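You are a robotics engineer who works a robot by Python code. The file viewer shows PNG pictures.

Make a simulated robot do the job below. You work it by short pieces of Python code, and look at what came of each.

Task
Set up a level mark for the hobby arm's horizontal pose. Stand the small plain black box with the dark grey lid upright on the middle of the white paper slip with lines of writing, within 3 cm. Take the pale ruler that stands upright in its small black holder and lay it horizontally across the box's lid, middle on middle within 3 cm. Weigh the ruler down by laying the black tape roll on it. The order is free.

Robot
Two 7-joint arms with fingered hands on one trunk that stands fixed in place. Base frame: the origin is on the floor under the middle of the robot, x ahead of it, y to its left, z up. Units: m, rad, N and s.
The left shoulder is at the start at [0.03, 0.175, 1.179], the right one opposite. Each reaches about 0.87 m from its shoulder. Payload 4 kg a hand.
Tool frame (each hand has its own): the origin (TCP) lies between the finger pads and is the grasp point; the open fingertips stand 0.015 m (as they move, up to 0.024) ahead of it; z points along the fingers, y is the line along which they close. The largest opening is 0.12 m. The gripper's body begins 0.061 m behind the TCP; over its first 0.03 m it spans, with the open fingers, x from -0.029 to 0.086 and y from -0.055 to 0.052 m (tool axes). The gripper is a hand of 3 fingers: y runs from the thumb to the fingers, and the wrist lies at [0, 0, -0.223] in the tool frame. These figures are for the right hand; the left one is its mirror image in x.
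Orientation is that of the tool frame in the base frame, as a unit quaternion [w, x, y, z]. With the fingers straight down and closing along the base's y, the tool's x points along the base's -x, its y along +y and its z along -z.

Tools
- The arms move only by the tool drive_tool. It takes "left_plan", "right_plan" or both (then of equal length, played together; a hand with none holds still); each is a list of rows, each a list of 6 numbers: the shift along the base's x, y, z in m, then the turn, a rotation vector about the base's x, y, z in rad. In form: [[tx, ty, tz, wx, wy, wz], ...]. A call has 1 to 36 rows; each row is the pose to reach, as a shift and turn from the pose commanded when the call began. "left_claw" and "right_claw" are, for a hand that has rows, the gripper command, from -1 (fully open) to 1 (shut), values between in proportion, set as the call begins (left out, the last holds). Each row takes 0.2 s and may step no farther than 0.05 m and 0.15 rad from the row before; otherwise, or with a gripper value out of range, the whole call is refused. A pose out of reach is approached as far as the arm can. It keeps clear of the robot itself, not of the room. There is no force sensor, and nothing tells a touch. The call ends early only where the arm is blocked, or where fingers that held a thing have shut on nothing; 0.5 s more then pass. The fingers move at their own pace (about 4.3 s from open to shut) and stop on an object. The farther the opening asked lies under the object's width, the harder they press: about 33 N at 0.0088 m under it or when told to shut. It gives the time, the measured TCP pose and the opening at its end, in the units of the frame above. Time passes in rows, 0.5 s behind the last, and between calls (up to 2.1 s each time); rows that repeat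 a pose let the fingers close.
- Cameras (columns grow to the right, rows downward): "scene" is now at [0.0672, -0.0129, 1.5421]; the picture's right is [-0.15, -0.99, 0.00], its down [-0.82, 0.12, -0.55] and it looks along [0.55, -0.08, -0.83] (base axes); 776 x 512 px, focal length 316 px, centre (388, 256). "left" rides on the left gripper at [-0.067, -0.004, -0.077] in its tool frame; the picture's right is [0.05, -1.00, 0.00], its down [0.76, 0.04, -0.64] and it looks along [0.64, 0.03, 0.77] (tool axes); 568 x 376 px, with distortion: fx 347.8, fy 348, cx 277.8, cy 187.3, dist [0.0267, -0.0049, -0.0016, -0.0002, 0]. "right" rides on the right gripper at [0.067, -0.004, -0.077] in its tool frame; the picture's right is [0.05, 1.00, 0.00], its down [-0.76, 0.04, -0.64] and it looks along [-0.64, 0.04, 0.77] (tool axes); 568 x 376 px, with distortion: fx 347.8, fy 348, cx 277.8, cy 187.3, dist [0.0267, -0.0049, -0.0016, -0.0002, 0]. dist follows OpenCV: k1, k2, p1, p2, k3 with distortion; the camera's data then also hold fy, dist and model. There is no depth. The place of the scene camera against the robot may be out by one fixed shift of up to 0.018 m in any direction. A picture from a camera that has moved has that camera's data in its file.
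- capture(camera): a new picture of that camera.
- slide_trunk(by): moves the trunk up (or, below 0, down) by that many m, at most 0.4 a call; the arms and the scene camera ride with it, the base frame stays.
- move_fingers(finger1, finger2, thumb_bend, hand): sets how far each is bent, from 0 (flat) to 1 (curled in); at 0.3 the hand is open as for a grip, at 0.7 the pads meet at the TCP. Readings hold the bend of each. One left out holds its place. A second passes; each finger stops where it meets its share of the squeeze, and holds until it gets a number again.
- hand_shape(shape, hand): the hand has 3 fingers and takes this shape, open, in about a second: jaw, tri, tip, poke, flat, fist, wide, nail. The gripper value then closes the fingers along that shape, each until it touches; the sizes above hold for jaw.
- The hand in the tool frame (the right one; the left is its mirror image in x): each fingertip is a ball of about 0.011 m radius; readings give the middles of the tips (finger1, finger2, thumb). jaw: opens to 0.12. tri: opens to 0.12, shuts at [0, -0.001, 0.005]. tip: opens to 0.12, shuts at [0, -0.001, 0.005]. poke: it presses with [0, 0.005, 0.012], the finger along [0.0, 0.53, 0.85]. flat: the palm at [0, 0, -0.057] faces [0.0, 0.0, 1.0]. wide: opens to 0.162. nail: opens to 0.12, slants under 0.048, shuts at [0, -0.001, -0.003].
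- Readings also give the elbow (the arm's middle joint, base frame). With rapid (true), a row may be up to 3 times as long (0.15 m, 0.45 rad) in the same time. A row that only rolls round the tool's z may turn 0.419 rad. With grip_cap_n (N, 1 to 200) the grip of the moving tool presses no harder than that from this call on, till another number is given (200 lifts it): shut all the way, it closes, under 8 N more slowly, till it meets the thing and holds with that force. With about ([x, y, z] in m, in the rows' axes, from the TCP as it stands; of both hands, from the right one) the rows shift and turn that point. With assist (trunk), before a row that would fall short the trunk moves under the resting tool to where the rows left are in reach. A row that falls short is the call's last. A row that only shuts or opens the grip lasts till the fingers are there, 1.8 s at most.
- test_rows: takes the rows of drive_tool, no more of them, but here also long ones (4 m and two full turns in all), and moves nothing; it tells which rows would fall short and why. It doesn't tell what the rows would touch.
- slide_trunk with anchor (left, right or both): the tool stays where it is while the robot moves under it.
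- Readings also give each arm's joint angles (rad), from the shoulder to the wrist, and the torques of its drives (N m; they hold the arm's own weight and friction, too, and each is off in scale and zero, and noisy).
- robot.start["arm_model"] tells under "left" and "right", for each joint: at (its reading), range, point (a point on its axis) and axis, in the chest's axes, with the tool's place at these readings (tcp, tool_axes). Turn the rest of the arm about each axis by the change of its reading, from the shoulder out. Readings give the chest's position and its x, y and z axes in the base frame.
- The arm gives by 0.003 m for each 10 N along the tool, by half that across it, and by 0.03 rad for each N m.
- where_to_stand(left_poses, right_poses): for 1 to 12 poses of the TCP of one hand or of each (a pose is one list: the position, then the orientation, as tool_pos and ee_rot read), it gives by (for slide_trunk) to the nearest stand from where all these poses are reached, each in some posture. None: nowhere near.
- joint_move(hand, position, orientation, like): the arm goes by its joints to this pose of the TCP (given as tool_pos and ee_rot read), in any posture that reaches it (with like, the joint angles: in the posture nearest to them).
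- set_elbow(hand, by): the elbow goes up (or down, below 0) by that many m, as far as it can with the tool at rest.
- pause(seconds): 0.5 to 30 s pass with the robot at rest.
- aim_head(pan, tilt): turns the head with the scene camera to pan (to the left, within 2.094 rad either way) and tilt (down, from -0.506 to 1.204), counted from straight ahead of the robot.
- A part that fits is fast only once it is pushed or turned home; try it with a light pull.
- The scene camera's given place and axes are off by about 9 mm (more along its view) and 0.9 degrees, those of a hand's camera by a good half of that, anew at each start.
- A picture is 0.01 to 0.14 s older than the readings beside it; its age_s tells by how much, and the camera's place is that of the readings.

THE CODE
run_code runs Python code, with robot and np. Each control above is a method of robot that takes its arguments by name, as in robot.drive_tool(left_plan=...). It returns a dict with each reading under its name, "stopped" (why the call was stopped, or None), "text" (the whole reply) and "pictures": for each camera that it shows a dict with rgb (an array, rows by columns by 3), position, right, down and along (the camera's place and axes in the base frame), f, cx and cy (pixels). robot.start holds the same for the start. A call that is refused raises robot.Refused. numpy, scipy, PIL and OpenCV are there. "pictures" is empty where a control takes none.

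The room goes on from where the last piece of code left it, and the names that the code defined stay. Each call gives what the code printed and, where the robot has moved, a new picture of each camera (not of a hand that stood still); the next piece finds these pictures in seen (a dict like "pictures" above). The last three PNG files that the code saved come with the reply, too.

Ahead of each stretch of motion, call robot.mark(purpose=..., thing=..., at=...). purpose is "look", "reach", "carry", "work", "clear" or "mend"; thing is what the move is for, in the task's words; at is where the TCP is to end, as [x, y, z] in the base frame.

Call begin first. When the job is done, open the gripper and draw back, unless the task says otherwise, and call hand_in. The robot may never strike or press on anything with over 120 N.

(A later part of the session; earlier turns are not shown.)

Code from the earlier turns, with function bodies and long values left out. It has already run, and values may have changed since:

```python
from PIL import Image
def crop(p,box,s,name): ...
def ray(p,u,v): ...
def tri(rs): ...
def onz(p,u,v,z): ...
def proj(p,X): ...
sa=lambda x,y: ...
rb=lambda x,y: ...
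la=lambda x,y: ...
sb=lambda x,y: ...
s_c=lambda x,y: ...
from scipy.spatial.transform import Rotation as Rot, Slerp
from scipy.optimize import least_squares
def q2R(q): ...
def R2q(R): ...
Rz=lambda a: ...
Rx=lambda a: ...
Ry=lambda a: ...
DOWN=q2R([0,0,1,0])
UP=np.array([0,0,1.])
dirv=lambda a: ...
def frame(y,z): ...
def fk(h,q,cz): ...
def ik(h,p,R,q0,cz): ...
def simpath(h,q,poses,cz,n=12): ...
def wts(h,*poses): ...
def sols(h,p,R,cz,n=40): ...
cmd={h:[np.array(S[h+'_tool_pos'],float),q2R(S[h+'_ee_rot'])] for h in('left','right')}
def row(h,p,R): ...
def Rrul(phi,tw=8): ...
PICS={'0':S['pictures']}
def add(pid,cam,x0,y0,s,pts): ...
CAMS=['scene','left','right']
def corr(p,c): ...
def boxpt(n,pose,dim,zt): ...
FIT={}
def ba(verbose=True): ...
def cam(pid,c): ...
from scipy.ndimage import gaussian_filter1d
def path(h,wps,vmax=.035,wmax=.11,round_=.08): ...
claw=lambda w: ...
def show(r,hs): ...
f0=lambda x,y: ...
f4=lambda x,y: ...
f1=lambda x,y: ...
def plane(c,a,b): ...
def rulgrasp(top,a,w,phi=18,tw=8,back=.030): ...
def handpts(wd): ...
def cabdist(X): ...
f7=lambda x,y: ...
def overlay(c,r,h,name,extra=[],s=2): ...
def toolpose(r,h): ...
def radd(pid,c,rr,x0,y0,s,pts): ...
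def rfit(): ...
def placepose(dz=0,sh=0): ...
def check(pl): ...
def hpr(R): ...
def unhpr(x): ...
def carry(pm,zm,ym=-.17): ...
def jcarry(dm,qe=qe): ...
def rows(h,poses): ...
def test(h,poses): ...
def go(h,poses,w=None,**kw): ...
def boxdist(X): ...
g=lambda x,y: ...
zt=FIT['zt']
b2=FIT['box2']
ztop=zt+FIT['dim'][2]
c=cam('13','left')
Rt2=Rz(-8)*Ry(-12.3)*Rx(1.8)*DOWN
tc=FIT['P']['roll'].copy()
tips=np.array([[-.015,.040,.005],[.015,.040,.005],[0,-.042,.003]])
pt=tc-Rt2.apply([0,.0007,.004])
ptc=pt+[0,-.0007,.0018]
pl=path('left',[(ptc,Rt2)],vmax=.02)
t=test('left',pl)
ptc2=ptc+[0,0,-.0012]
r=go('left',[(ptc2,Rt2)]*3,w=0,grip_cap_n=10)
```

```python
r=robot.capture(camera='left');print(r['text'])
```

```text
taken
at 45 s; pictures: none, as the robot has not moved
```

```python
robot.mark(purpose="carry",thing="black tape roll",at=[.459,.024,.871])
pl=[(ptc2,Rt2)]*4+[(ptc2+[0,0,z],Rt2) for z in(.001,.003,.007,.014,.022,.030)]
r=go('left',pl)
PICS['16']={k:robot.capture(camera=k)['pictures'][k] for k in CAMS};r16=r
crop(PICS['16']['right'],(110,270,230,376),9,'a.png')
```

```text
t 47.4 stopped None chest [0.0011, 0.0002, 1.0298]
left pos [0.706, 0.0682, 0.8079] err [ 0.0012  0.0008 -0.0016] roterr [-0.14 -0.22 -0.05] w 0.0542
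  tips [[-0.0162, 0.0395, 0.0042], [0.0145, 0.0415, 0.0047], [-0.0002, -0.0372, 0.0032]] bend [0.51, 0.5, 0.53] 
  q [-0.185, 1.367, -0.103, 0.56, -0.314, 1.07, 1.698] elbow [0.3589, 0.1308, 1.0769] 
  tau [-4.76, -19.78, 0.55, -5.26, -0.05, -0.34, -0.03]
at 47 s; pictures: scene, left, a.png
```

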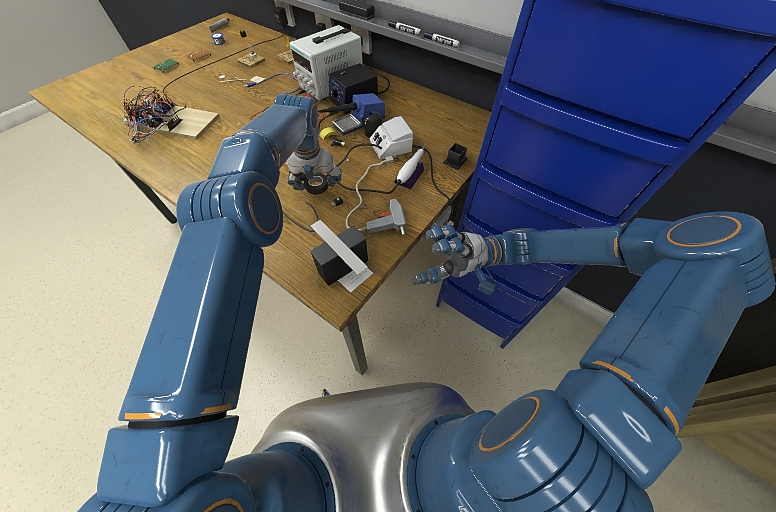

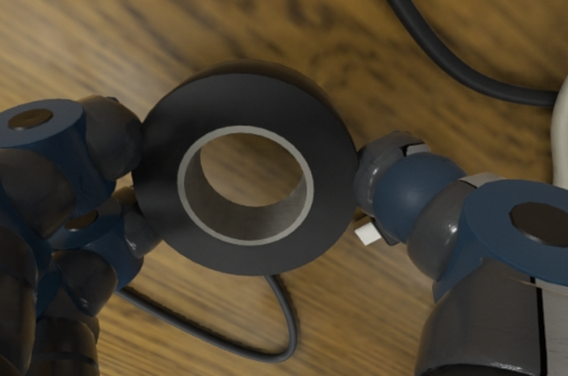

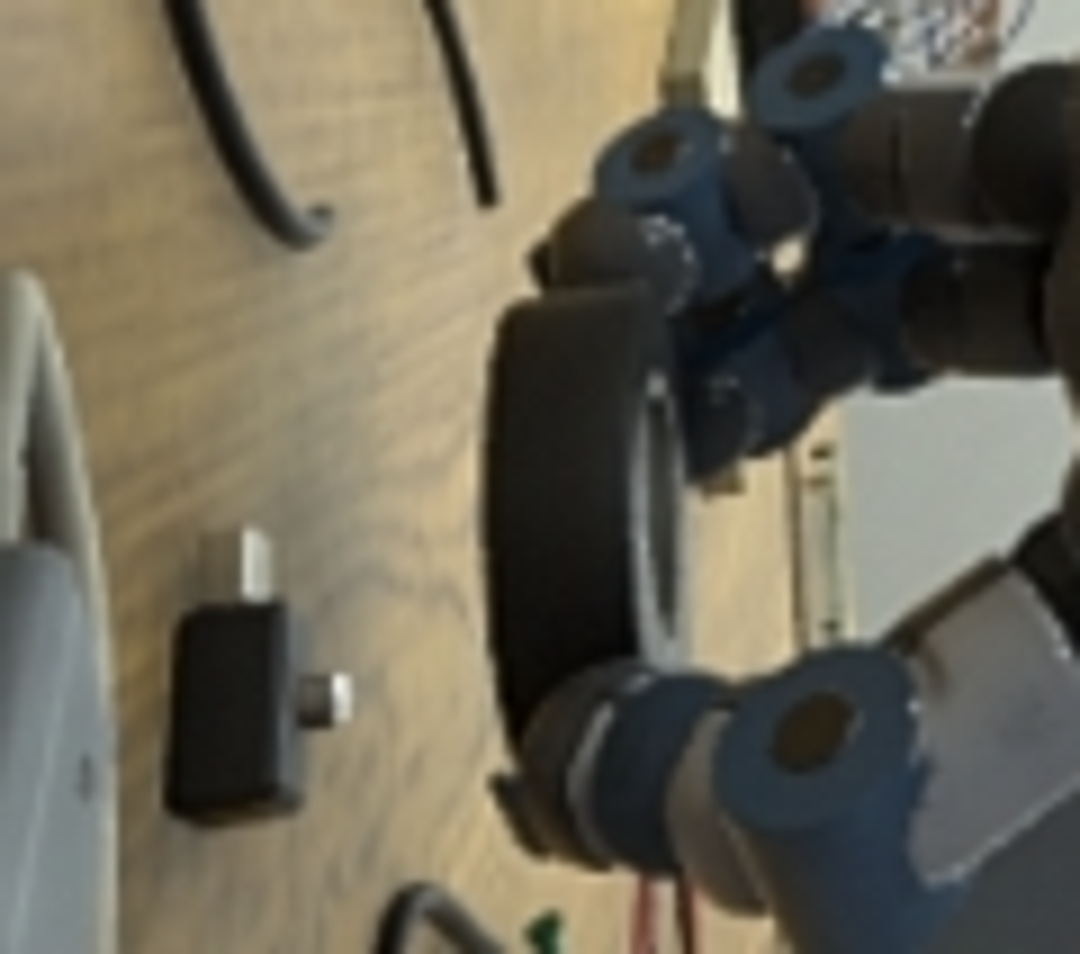

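```python
from scipy.ndimage import map_coordinates
def ringpts(p,c0,ra,rb_):
    g_=p['rgb'].astype(float)[:,:,2];out=[]
    for t in np.linspace(0,2*np.pi,72,endpoint=False):
        s=np.linspace(.82,1.2,80);x=c0[0]+ra*s*np.cos(t);y=c0[1]+rb_*s*np.sin(t)
        val=gaussian_filter1d(map_coordinates(g_,[y,x],order=1),2);i=np.argmin(np.gradient(val));out.append((x[i],y[i]))
    return np.array(out)
def ringfit(c,pts,X0,rad=None,fixz=False):
    Dn=np.array([ray(c,*q)[1] for q in pts]);o=c['position']
    def f(x):
        n=np.array([x[3],x[4],1.]);X=o+Dn*(((x[:3]-o)@n)/(Dn@n))[:,None]
        return np.r_[(np.linalg.norm(X-x[:3],axis=1)-x[5])*1e4,(x[2]-X0[2])*1e6 if fixz else (x[5]-rad)*1e7]
    s=least_squares(f,np.r_[X0,0,0,rad or .018],loss='soft_l1',x_scale='jac');return s.x,np.abs(s.fun).mean()
x15,e=ringfit(cam('15','left'),ringpts(PICS['15']['left'],(253,183),67,60),FIT['P']['roll'],fixz=True);print(x15,e)
x16,e=ringfit(cam('16','left'),ringpts(PICS['16']['left'],(246,185),68,60),FIT['P']['roll']+[0,0,.03],rad=x15[5]);print(x16,e)
c=cam('13','scene');RC=np.array([onz(c,*g(*q),ztop+.001) for q in[(272,310),(184,364),(608,806),(699,741)]])
ra_=RC[0]+RC[1]-RC[2]-RC[3];ra_/=np.linalg.norm(ra_);rm=RC.mean(0);tg=rm+ra_*((np.r_[b2[:2],rm[2]]-rm)@ra_);print(rm,ra_,tg)
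def tapegoal(x,rr,dz,yaw):
    P,Q=toolpose(rr,'left');n=np.array([x[3]-x15[3],x[4]-x15[4],1.]);n/=np.linalg.norm(n)
    T=Rz(yaw)*Rot.from_rotvec(np.cross(n,UP))
    return tg+UP*(.0183+dz)-T.apply(x[:3]-P),T*cmd['left'][1]
pa,Ra=tapegoal(x16,r16,.022,22);print(pa)
sl=Slerp([0,1],Rot.concatenate([Rt2,Ra]))
pl=path('left',[([.665,.061,.902],sl(.2)),(pa+[.015,.003,.014],Ra),(pa,Ra)],vmax=.026)
print(test('left',pl),ik('left',pa,Ra,np.array([-.4,.6,-.1,1.9,-.4,.5,2.3]),1.03))
print(np.array([p for p,R in pl]))
```

```text
[0.7048 0.0697 0.7788 0.0006 0.0015 0.0187] 0.3347024382554405
[ 0.7054  0.0737  0.8066 -0.0147  0.0028  0.0187] 0.2981678953372341
[0.4575 0.0236 0.8513] [0.8409 0.5411 0.    ] [0.459  0.0246 0.8513]
[0.4616 0.0197 0.8929]
every row is in reach
left fingertips at the last pose, as now bent (base frame): [[0.468, 0.062, 0.891], [0.438, 0.057, 0.885], [0.471, -0.015, 0.888]] (array([-0.6551,  0.6541, -0.2615,  1.8853, -0.4941,  0.691 ,  2.6252]), np.float64(0.00018909467823950381))
[[0.7016 0.0669 0.8169]
 [0.6953 0.0658 0.8316]
 [0.6858 0.0643 0.8538]
 [0.6761 0.0628 0.8757]
 [0.6642 0.0607 0.8942]
 [0.6451 0.0569 0.9018]
 [0.6219 0.0522 0.9031]
 [0.5982 0.0474 0.9037]
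 [0.5746 0.0426 0.9043]
 [0.5509 0.0378 0.9049]
 [0.5273 0.033  0.9056]
 [0.5037 0.0282 0.906 ]
 [0.4812 0.0236 0.9035]
 [0.4679 0.0209 0.8971]
 [0.4616 0.0197 0.8929]]
at 47 s; pictures: scene
```

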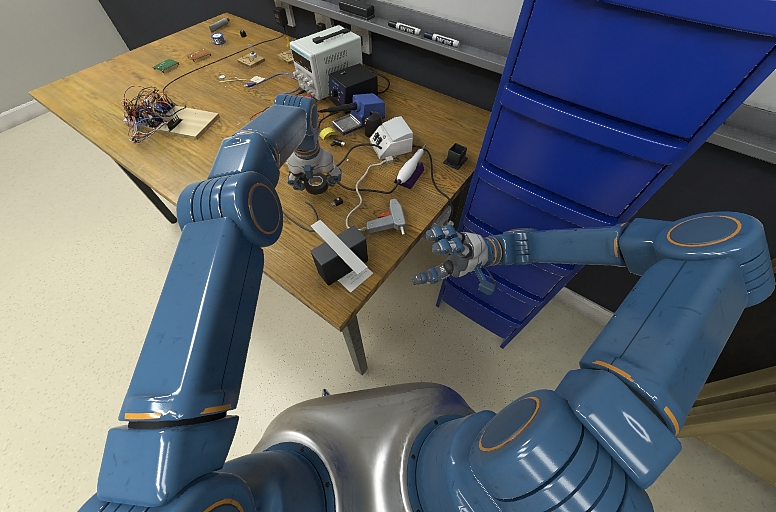

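```python
r=go('left',pl)
PICS['17']={k:robot.capture(camera=k)['pictures'][k] for k in CAMS};r17=r
crop(PICS['17']['right'],(150,70,330,290),5,'a.png')
x17,e=ringfit(cam('17','left'),ringpts(PICS['17']['left'],(246,185),68,60),tg+[0,0,.04],rad=x15[5]);print(x17,e,tg)
ex=[]
for i in range(4):ex+=list(np.linspace(RC[i],RC[(i+1)%4],25))
overlay(cam('17','left'),r,'left','c.png',ex)
```

```text
t 50.8 stopped None chest [0.0009, 0.0001, 1.0301]
left pos [0.4609, 0.0208, 0.8931] err [-0.0007  0.0011  0.0002] roterr [0.06 0.11 0.15] w 0.054
  tips [[-0.0156, 0.0388, 0.0046], [0.0145, 0.0415, 0.0047], [-0.0002, -0.0372, 0.0032]] bend [0.51, 0.5, 0.53] 
  q [-0.691, 0.654, -0.304, 1.892, -0.459, 0.682, 2.602] elbow [0.2147, 0.1269, 1.3058] 
  tau [-2.84, -12.73, 0.39, -4.19, -0.14, 0.0, -0.07]
[0.4606 0.0238 0.8907 0.0145 0.0085 0.0187] 0.28136909302081975 [0.459  0.0246 0.8513]
at 51 s; pictures: scene, left, a.png, c.png
```

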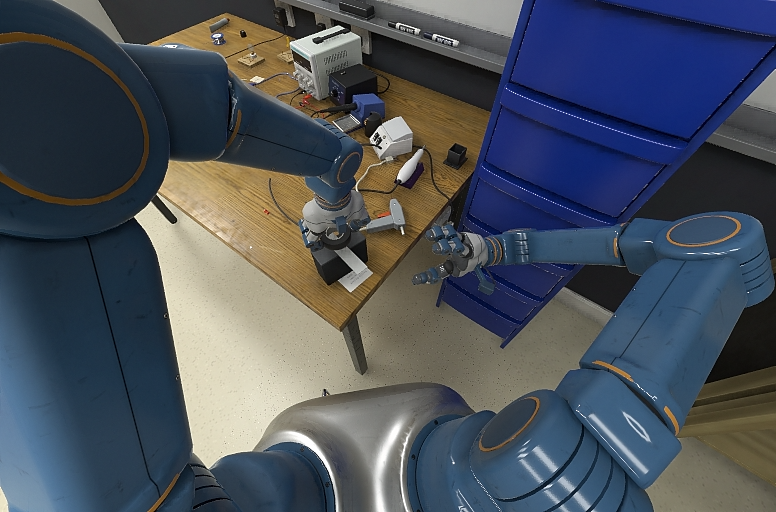

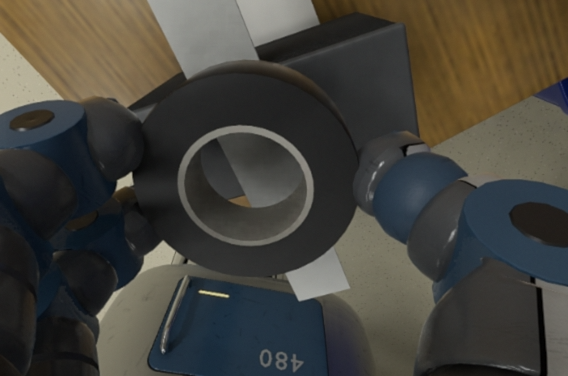

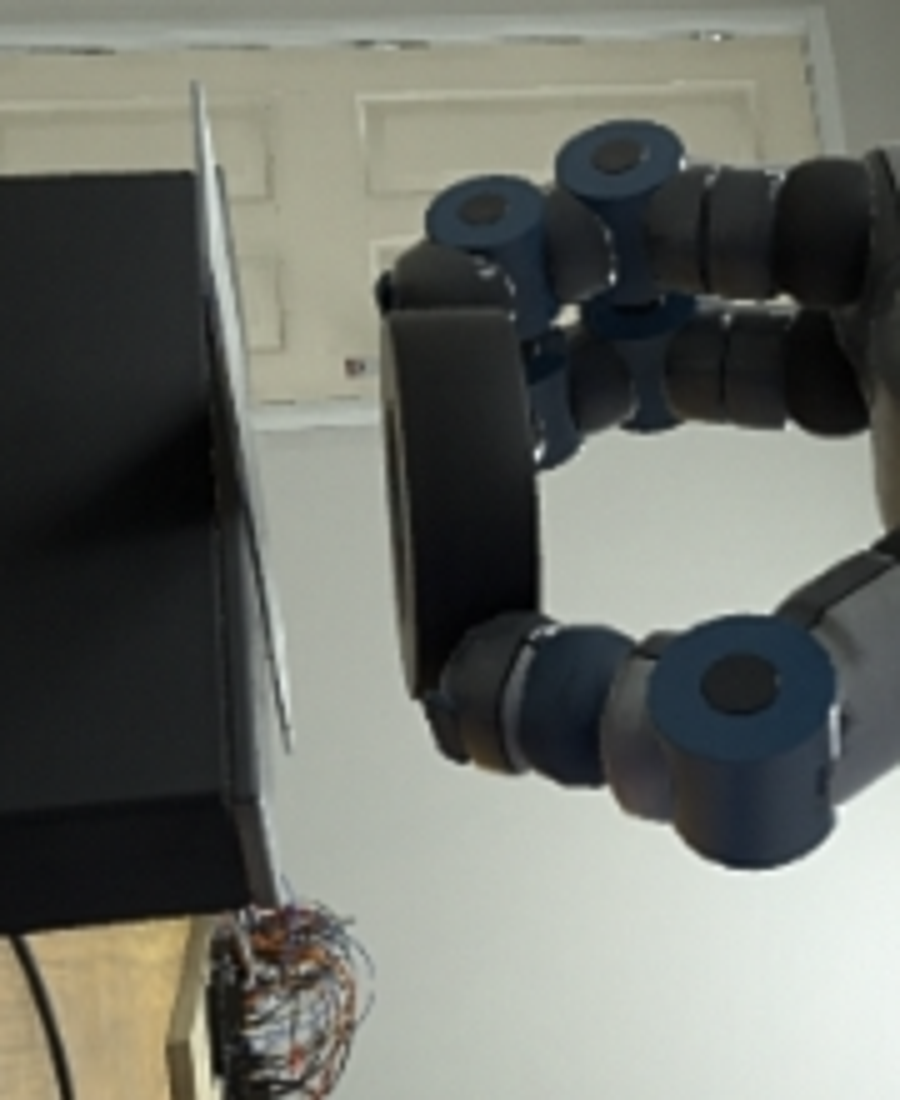

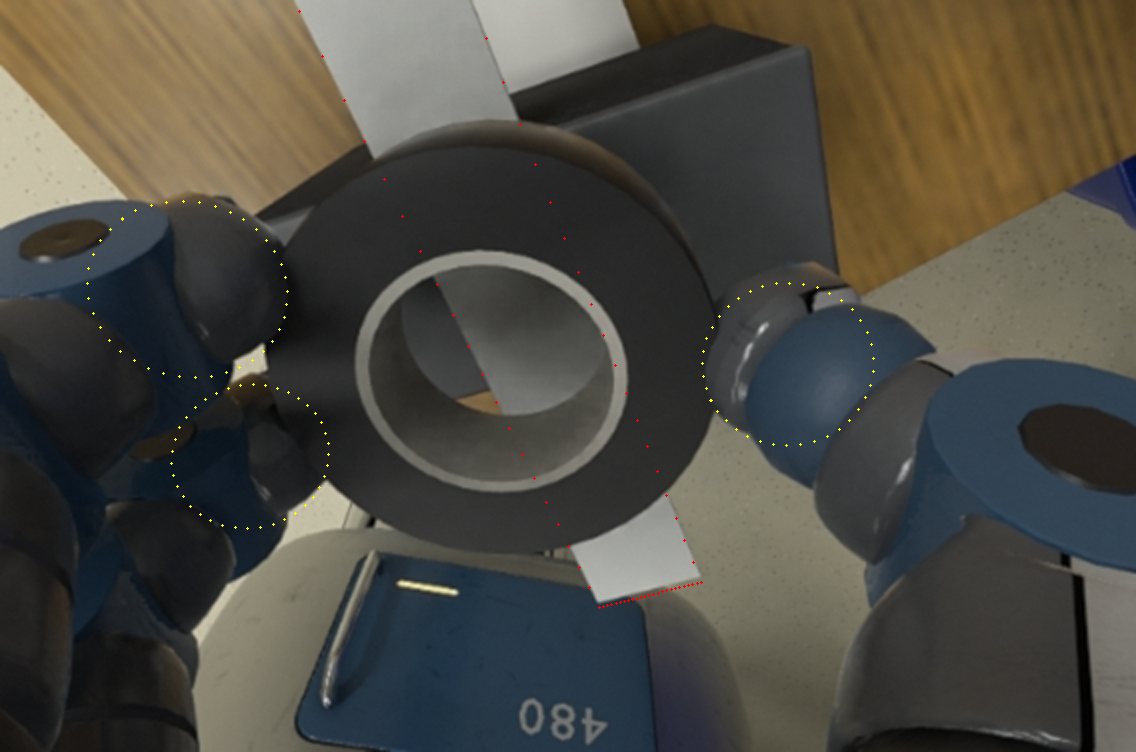

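```python
pd=pa+(tg+UP*.0183-x17[:3])+[0,0,-.0005]
r=go('left',path('left',[(pd,Ra)],vmax=.007))
PICS['18']={k:robot.capture(camera=k)['pictures'][k] for k in CAMS};r18=r
crop(PICS['18']['right'],(160,100,270,240),8,'a.png')
x18,e=ringfit(cam('18','left'),ringpts(PICS['18']['left'],(246,185),68,60),tg+[0,0,.02],rad=x15[5]);print(x18,e,tg)
```

```text
t 52.4 stopped None chest [0.0009, 0.0001, 1.0301]
left pos [0.4591, 0.02, 0.8716] err [-0.0009 -0.0004  0.0003] roterr [0.06 0.11 0.15] w 0.054
  tips [[-0.0156, 0.0388, 0.0046], [0.0145, 0.0415, 0.0047], [-0.0002, -0.0372, 0.0032]] bend [0.51, 0.5, 0.53] 
  q [-0.688, 0.695, -0.318, 1.913, -0.466, 0.621, 2.618] elbow [0.22, 0.1187, 1.2995] 
  tau [-2.93, -12.46, 0.55, -3.58, -0.14, -0.22, 0.01]
[0.4585 0.0242 0.8698 0.0169 0.0088 0.0187] 0.28537771971854636 [0.459  0.0246 0.8513]
at 52 s; pictures: scene, left, a.png
```

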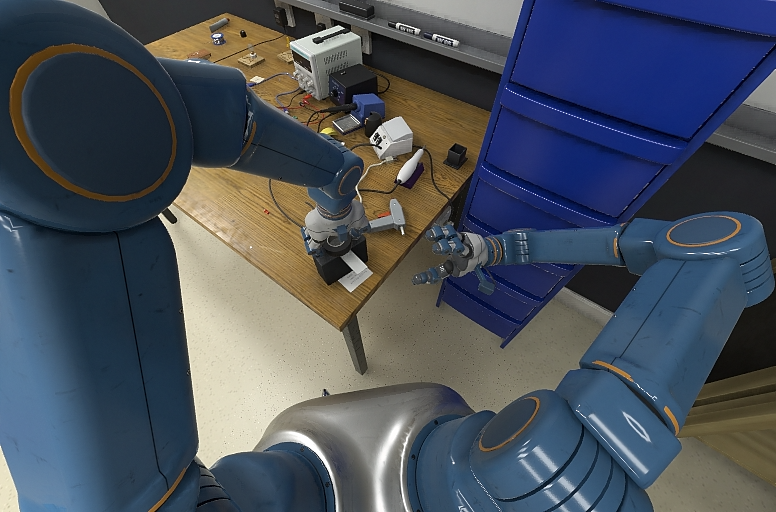

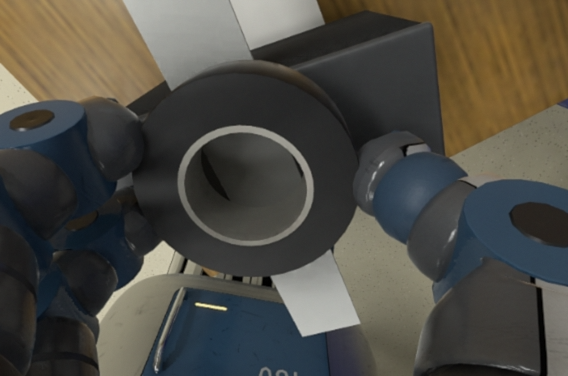

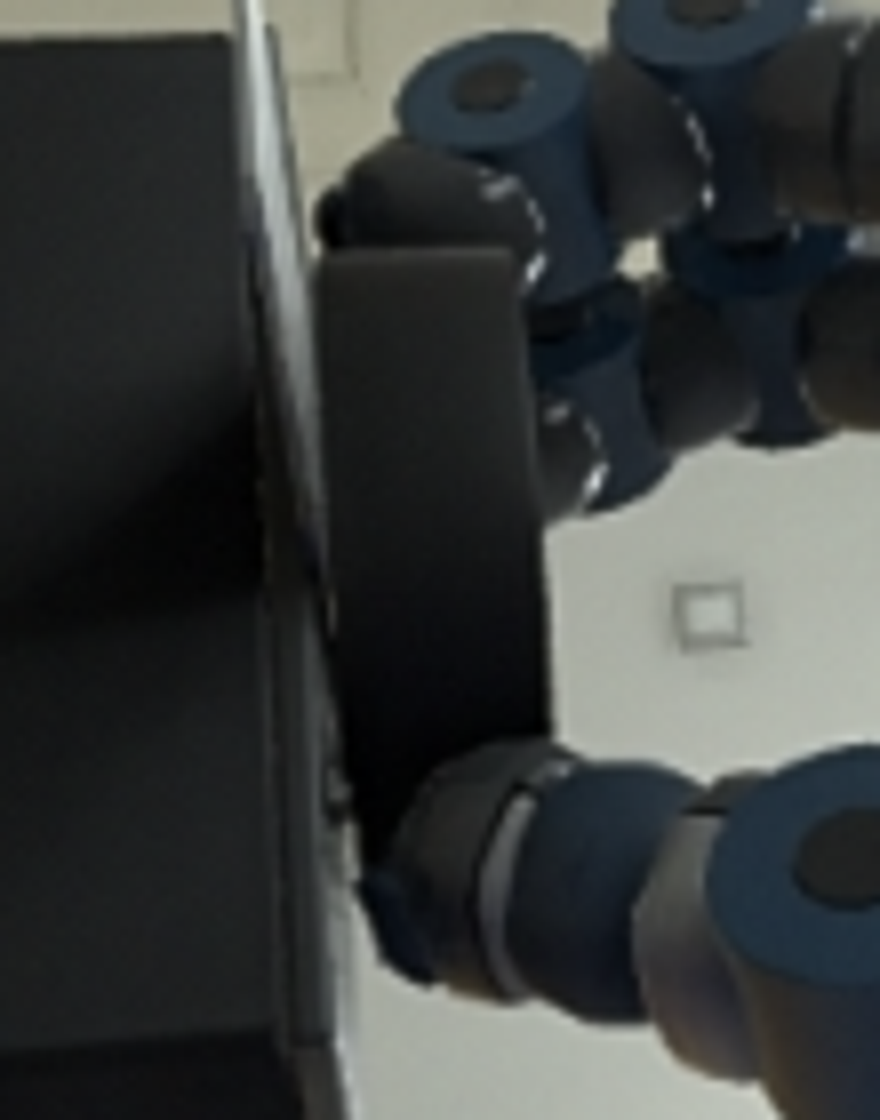

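```python
pend=np.array([.46,.11,.99])
robot.mark(purpose="clear",thing="black tape roll",at=pend.tolist())
pd2=pd+[0,0,-.0007]
r=go('left',[(pd2,Ra)]*4,w=.084)
crop(robot.capture(camera='right')['pictures']['right'],(160,100,270,240),8,'a.png')
```

```text
t 54.4 stopped None chest [0.0009, 0.0002, 1.0301]
left pos [0.4594, 0.0199, 0.8712] err [-0.0006 -0.0005  0.0006] roterr [0.06 0.11 0.15] w 0.0844
  tips [[-0.0139, 0.0528, 0.0052], [0.0148, 0.0519, 0.0057], [-0.0005, -0.0546, 0.0039]] bend [0.42, 0.42, 0.42] 
  q [-0.688, 0.695, -0.318, 1.911, -0.466, 0.621, 2.618] elbow [0.2214, 0.1217, 1.2959] 
  tau [-2.97, -12.31, 0.19, -3.69, -0.06, -0.17, -0.01]
at 54 s; pictures: scene, left, a.png
```

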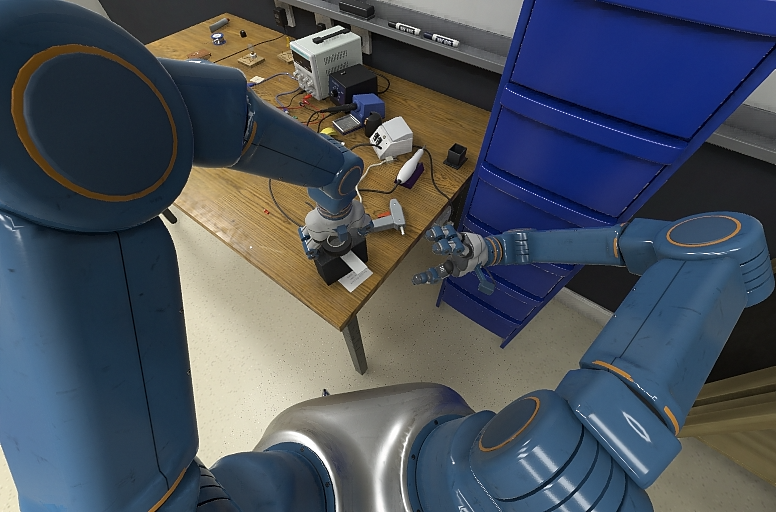

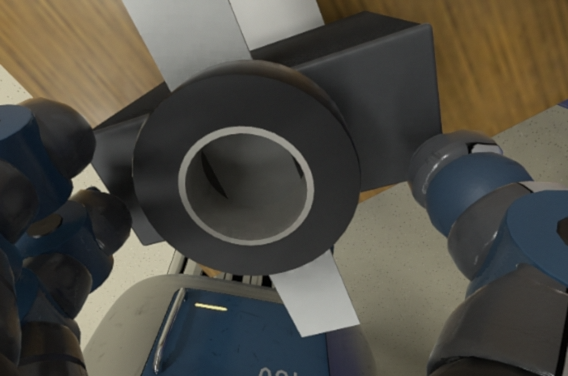

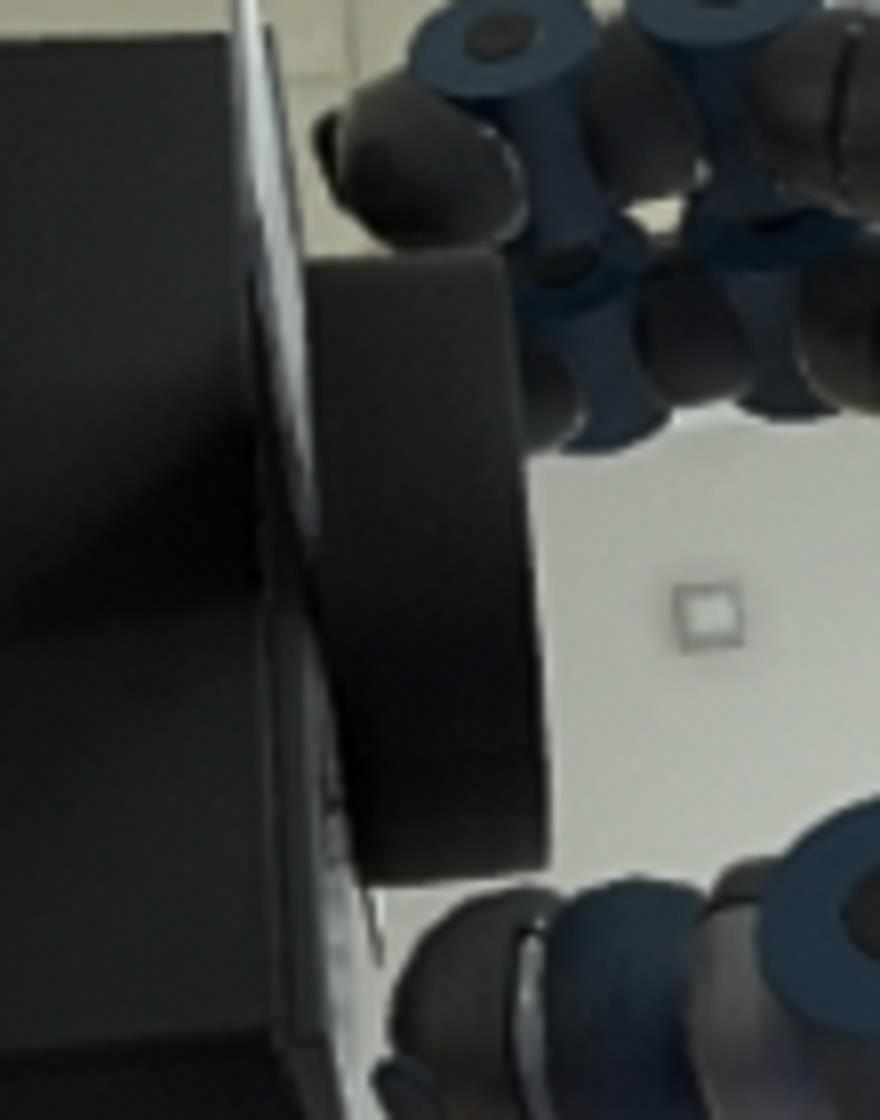

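```python
pl=path('left',[(pd2+[0,0,.06],Ra),(pend,Ra)],vmax=.03);t=test('left',pl);assert t.startswith('every'),t
r=go('left',pl,w=.12)
PICS['19']={k:robot.capture(camera=k)['pictures'][k] for k in CAMS}
crop(PICS['19']['scene'],(290,185,400,305),9,'a.png')
Image.fromarray(PICS['19']['right']['rgb']).crop((20,50,330,300)).resize((930,750),Image.BICUBIC).rotate(90,expand=True).save('b.png')
Image.fromarray(np.hstack([PICS[k]['scene']['rgb'][80:310,295:485] for k in('1','19')])).resize((1330,805),Image.BICUBIC).save('c.png')
sm=np.mean([FIT['P']['tS%d'%i] for i in (1,2,3,4)],0)
print('box-slip',np.linalg.norm(sm[:2]-b2[:2]),'ruler-box',np.linalg.norm(rm[:2]-b2[:2]))
```

```text
t 56.5 stopped None chest [0.0009, 0.0001, 1.0301]
left pos [0.4598, 0.1111, 0.9909] err [-0.0002  0.0011  0.0009] roterr [0.06 0.11 0.15] w 0.1192
  tips [[-0.0151, 0.0706, 0.0038], [0.0154, 0.0713, 0.0039], [0.0005, -0.0724, 0.0033]] bend [0.3, 0.3, 0.3] 
  q [-0.623, 0.367, -0.346, 1.881, -0.438, 0.904, 2.363] elbow [0.1603, 0.2023, 1.3346] 
  tau [-2.3, -8.93, 0.84, -4.96, -0.12, -0.12, -0.02]
box-slip 0.0020403312868476704 ruler-box 0.003964770334597663
at 56 s; pictures: scene, left, a.png, b.png, c.png
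```

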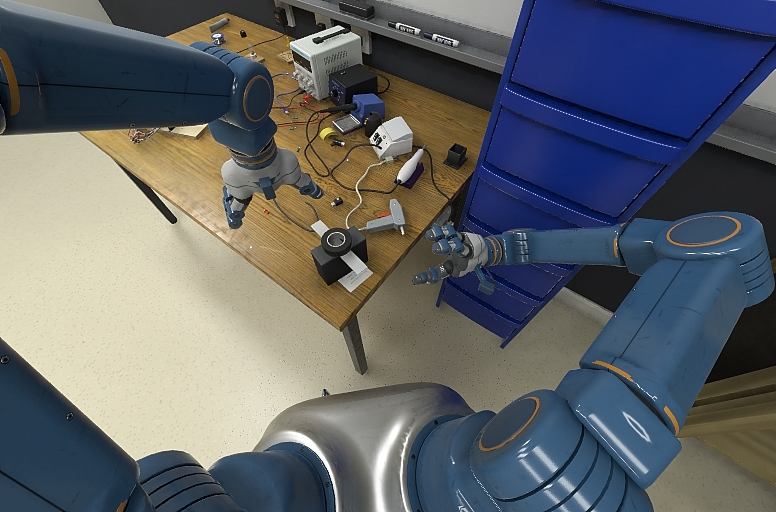

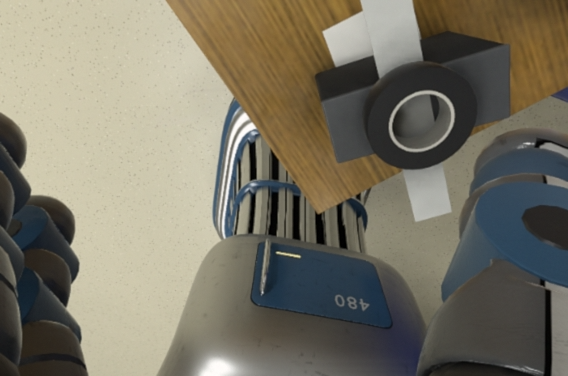

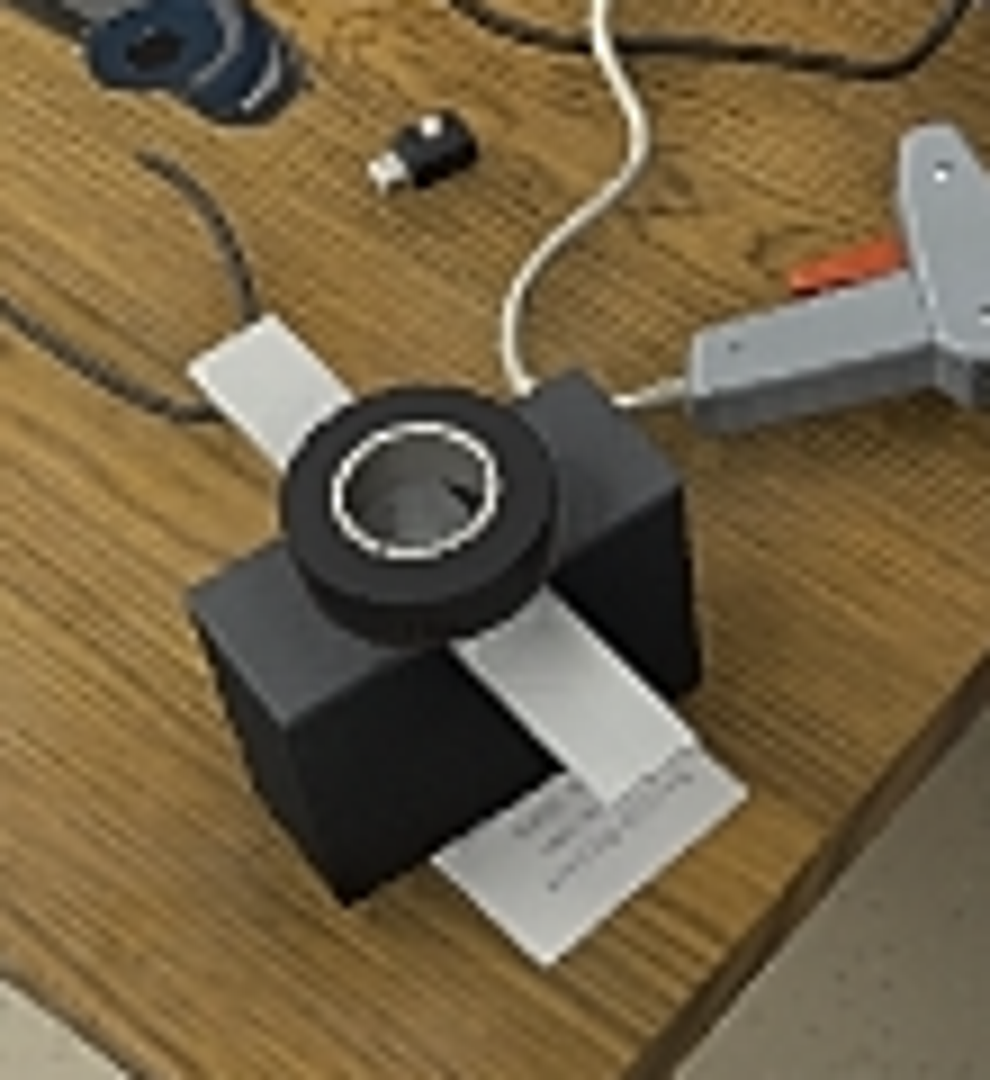

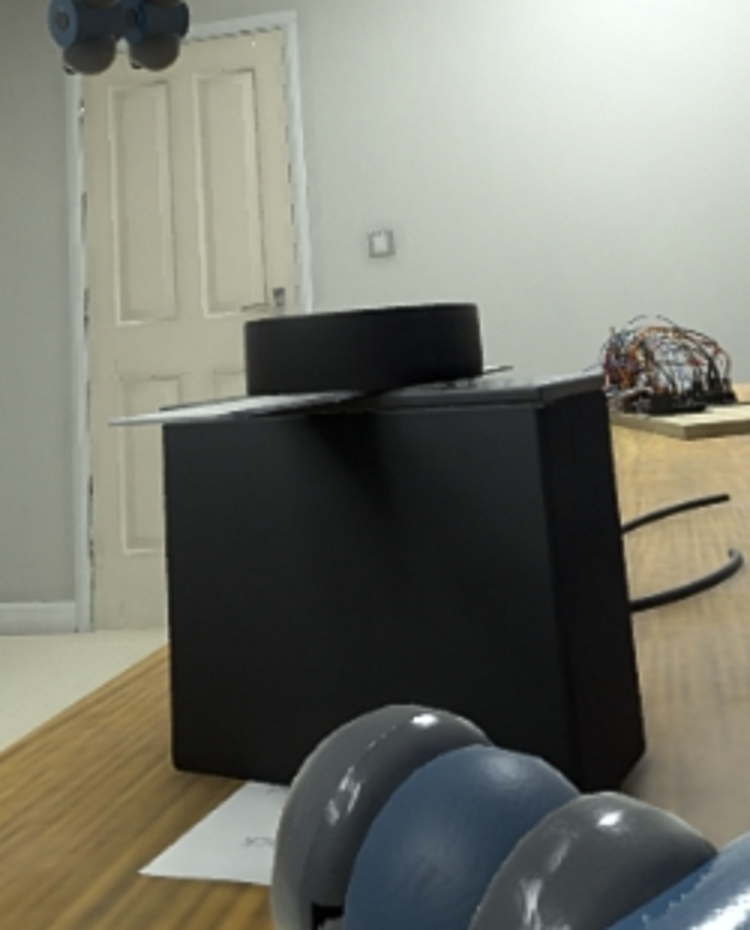

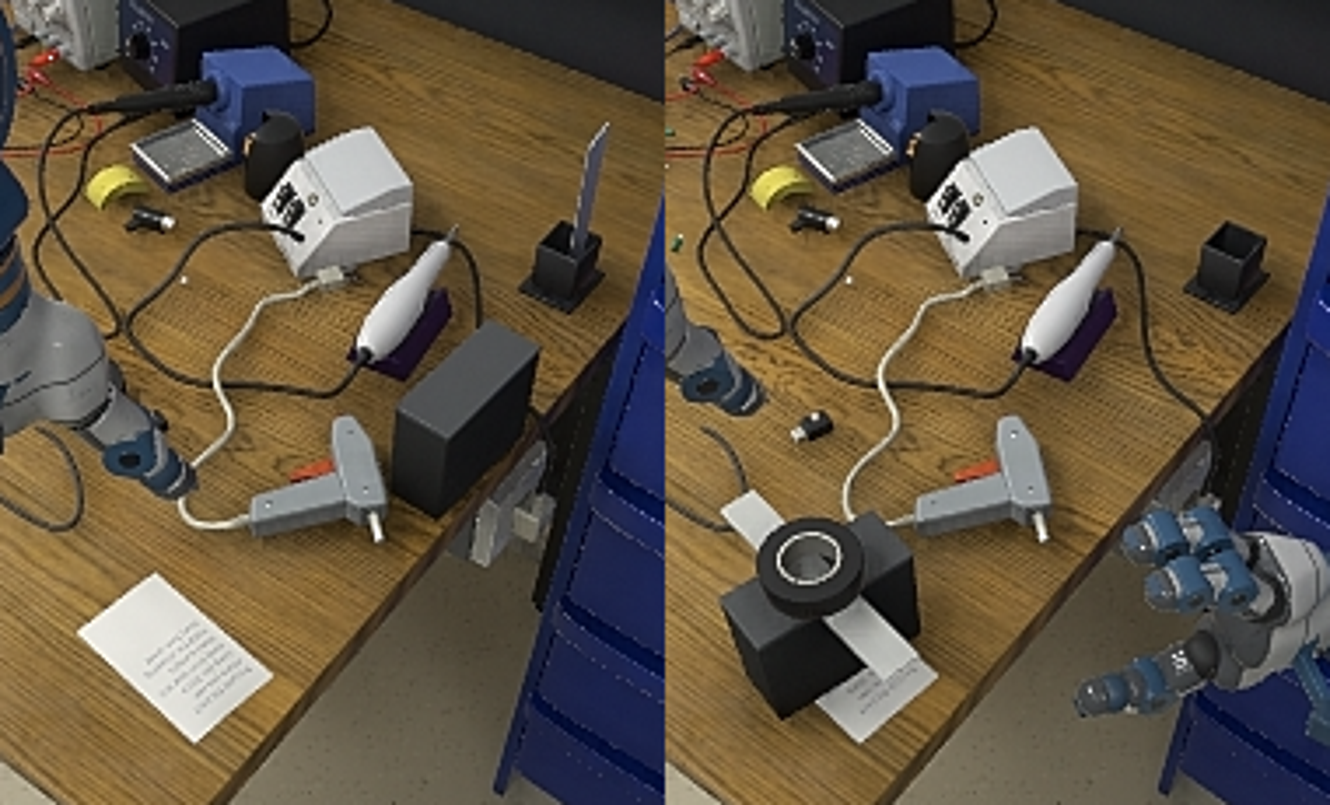

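Request:
hand_in()

```text
Handed in.
```

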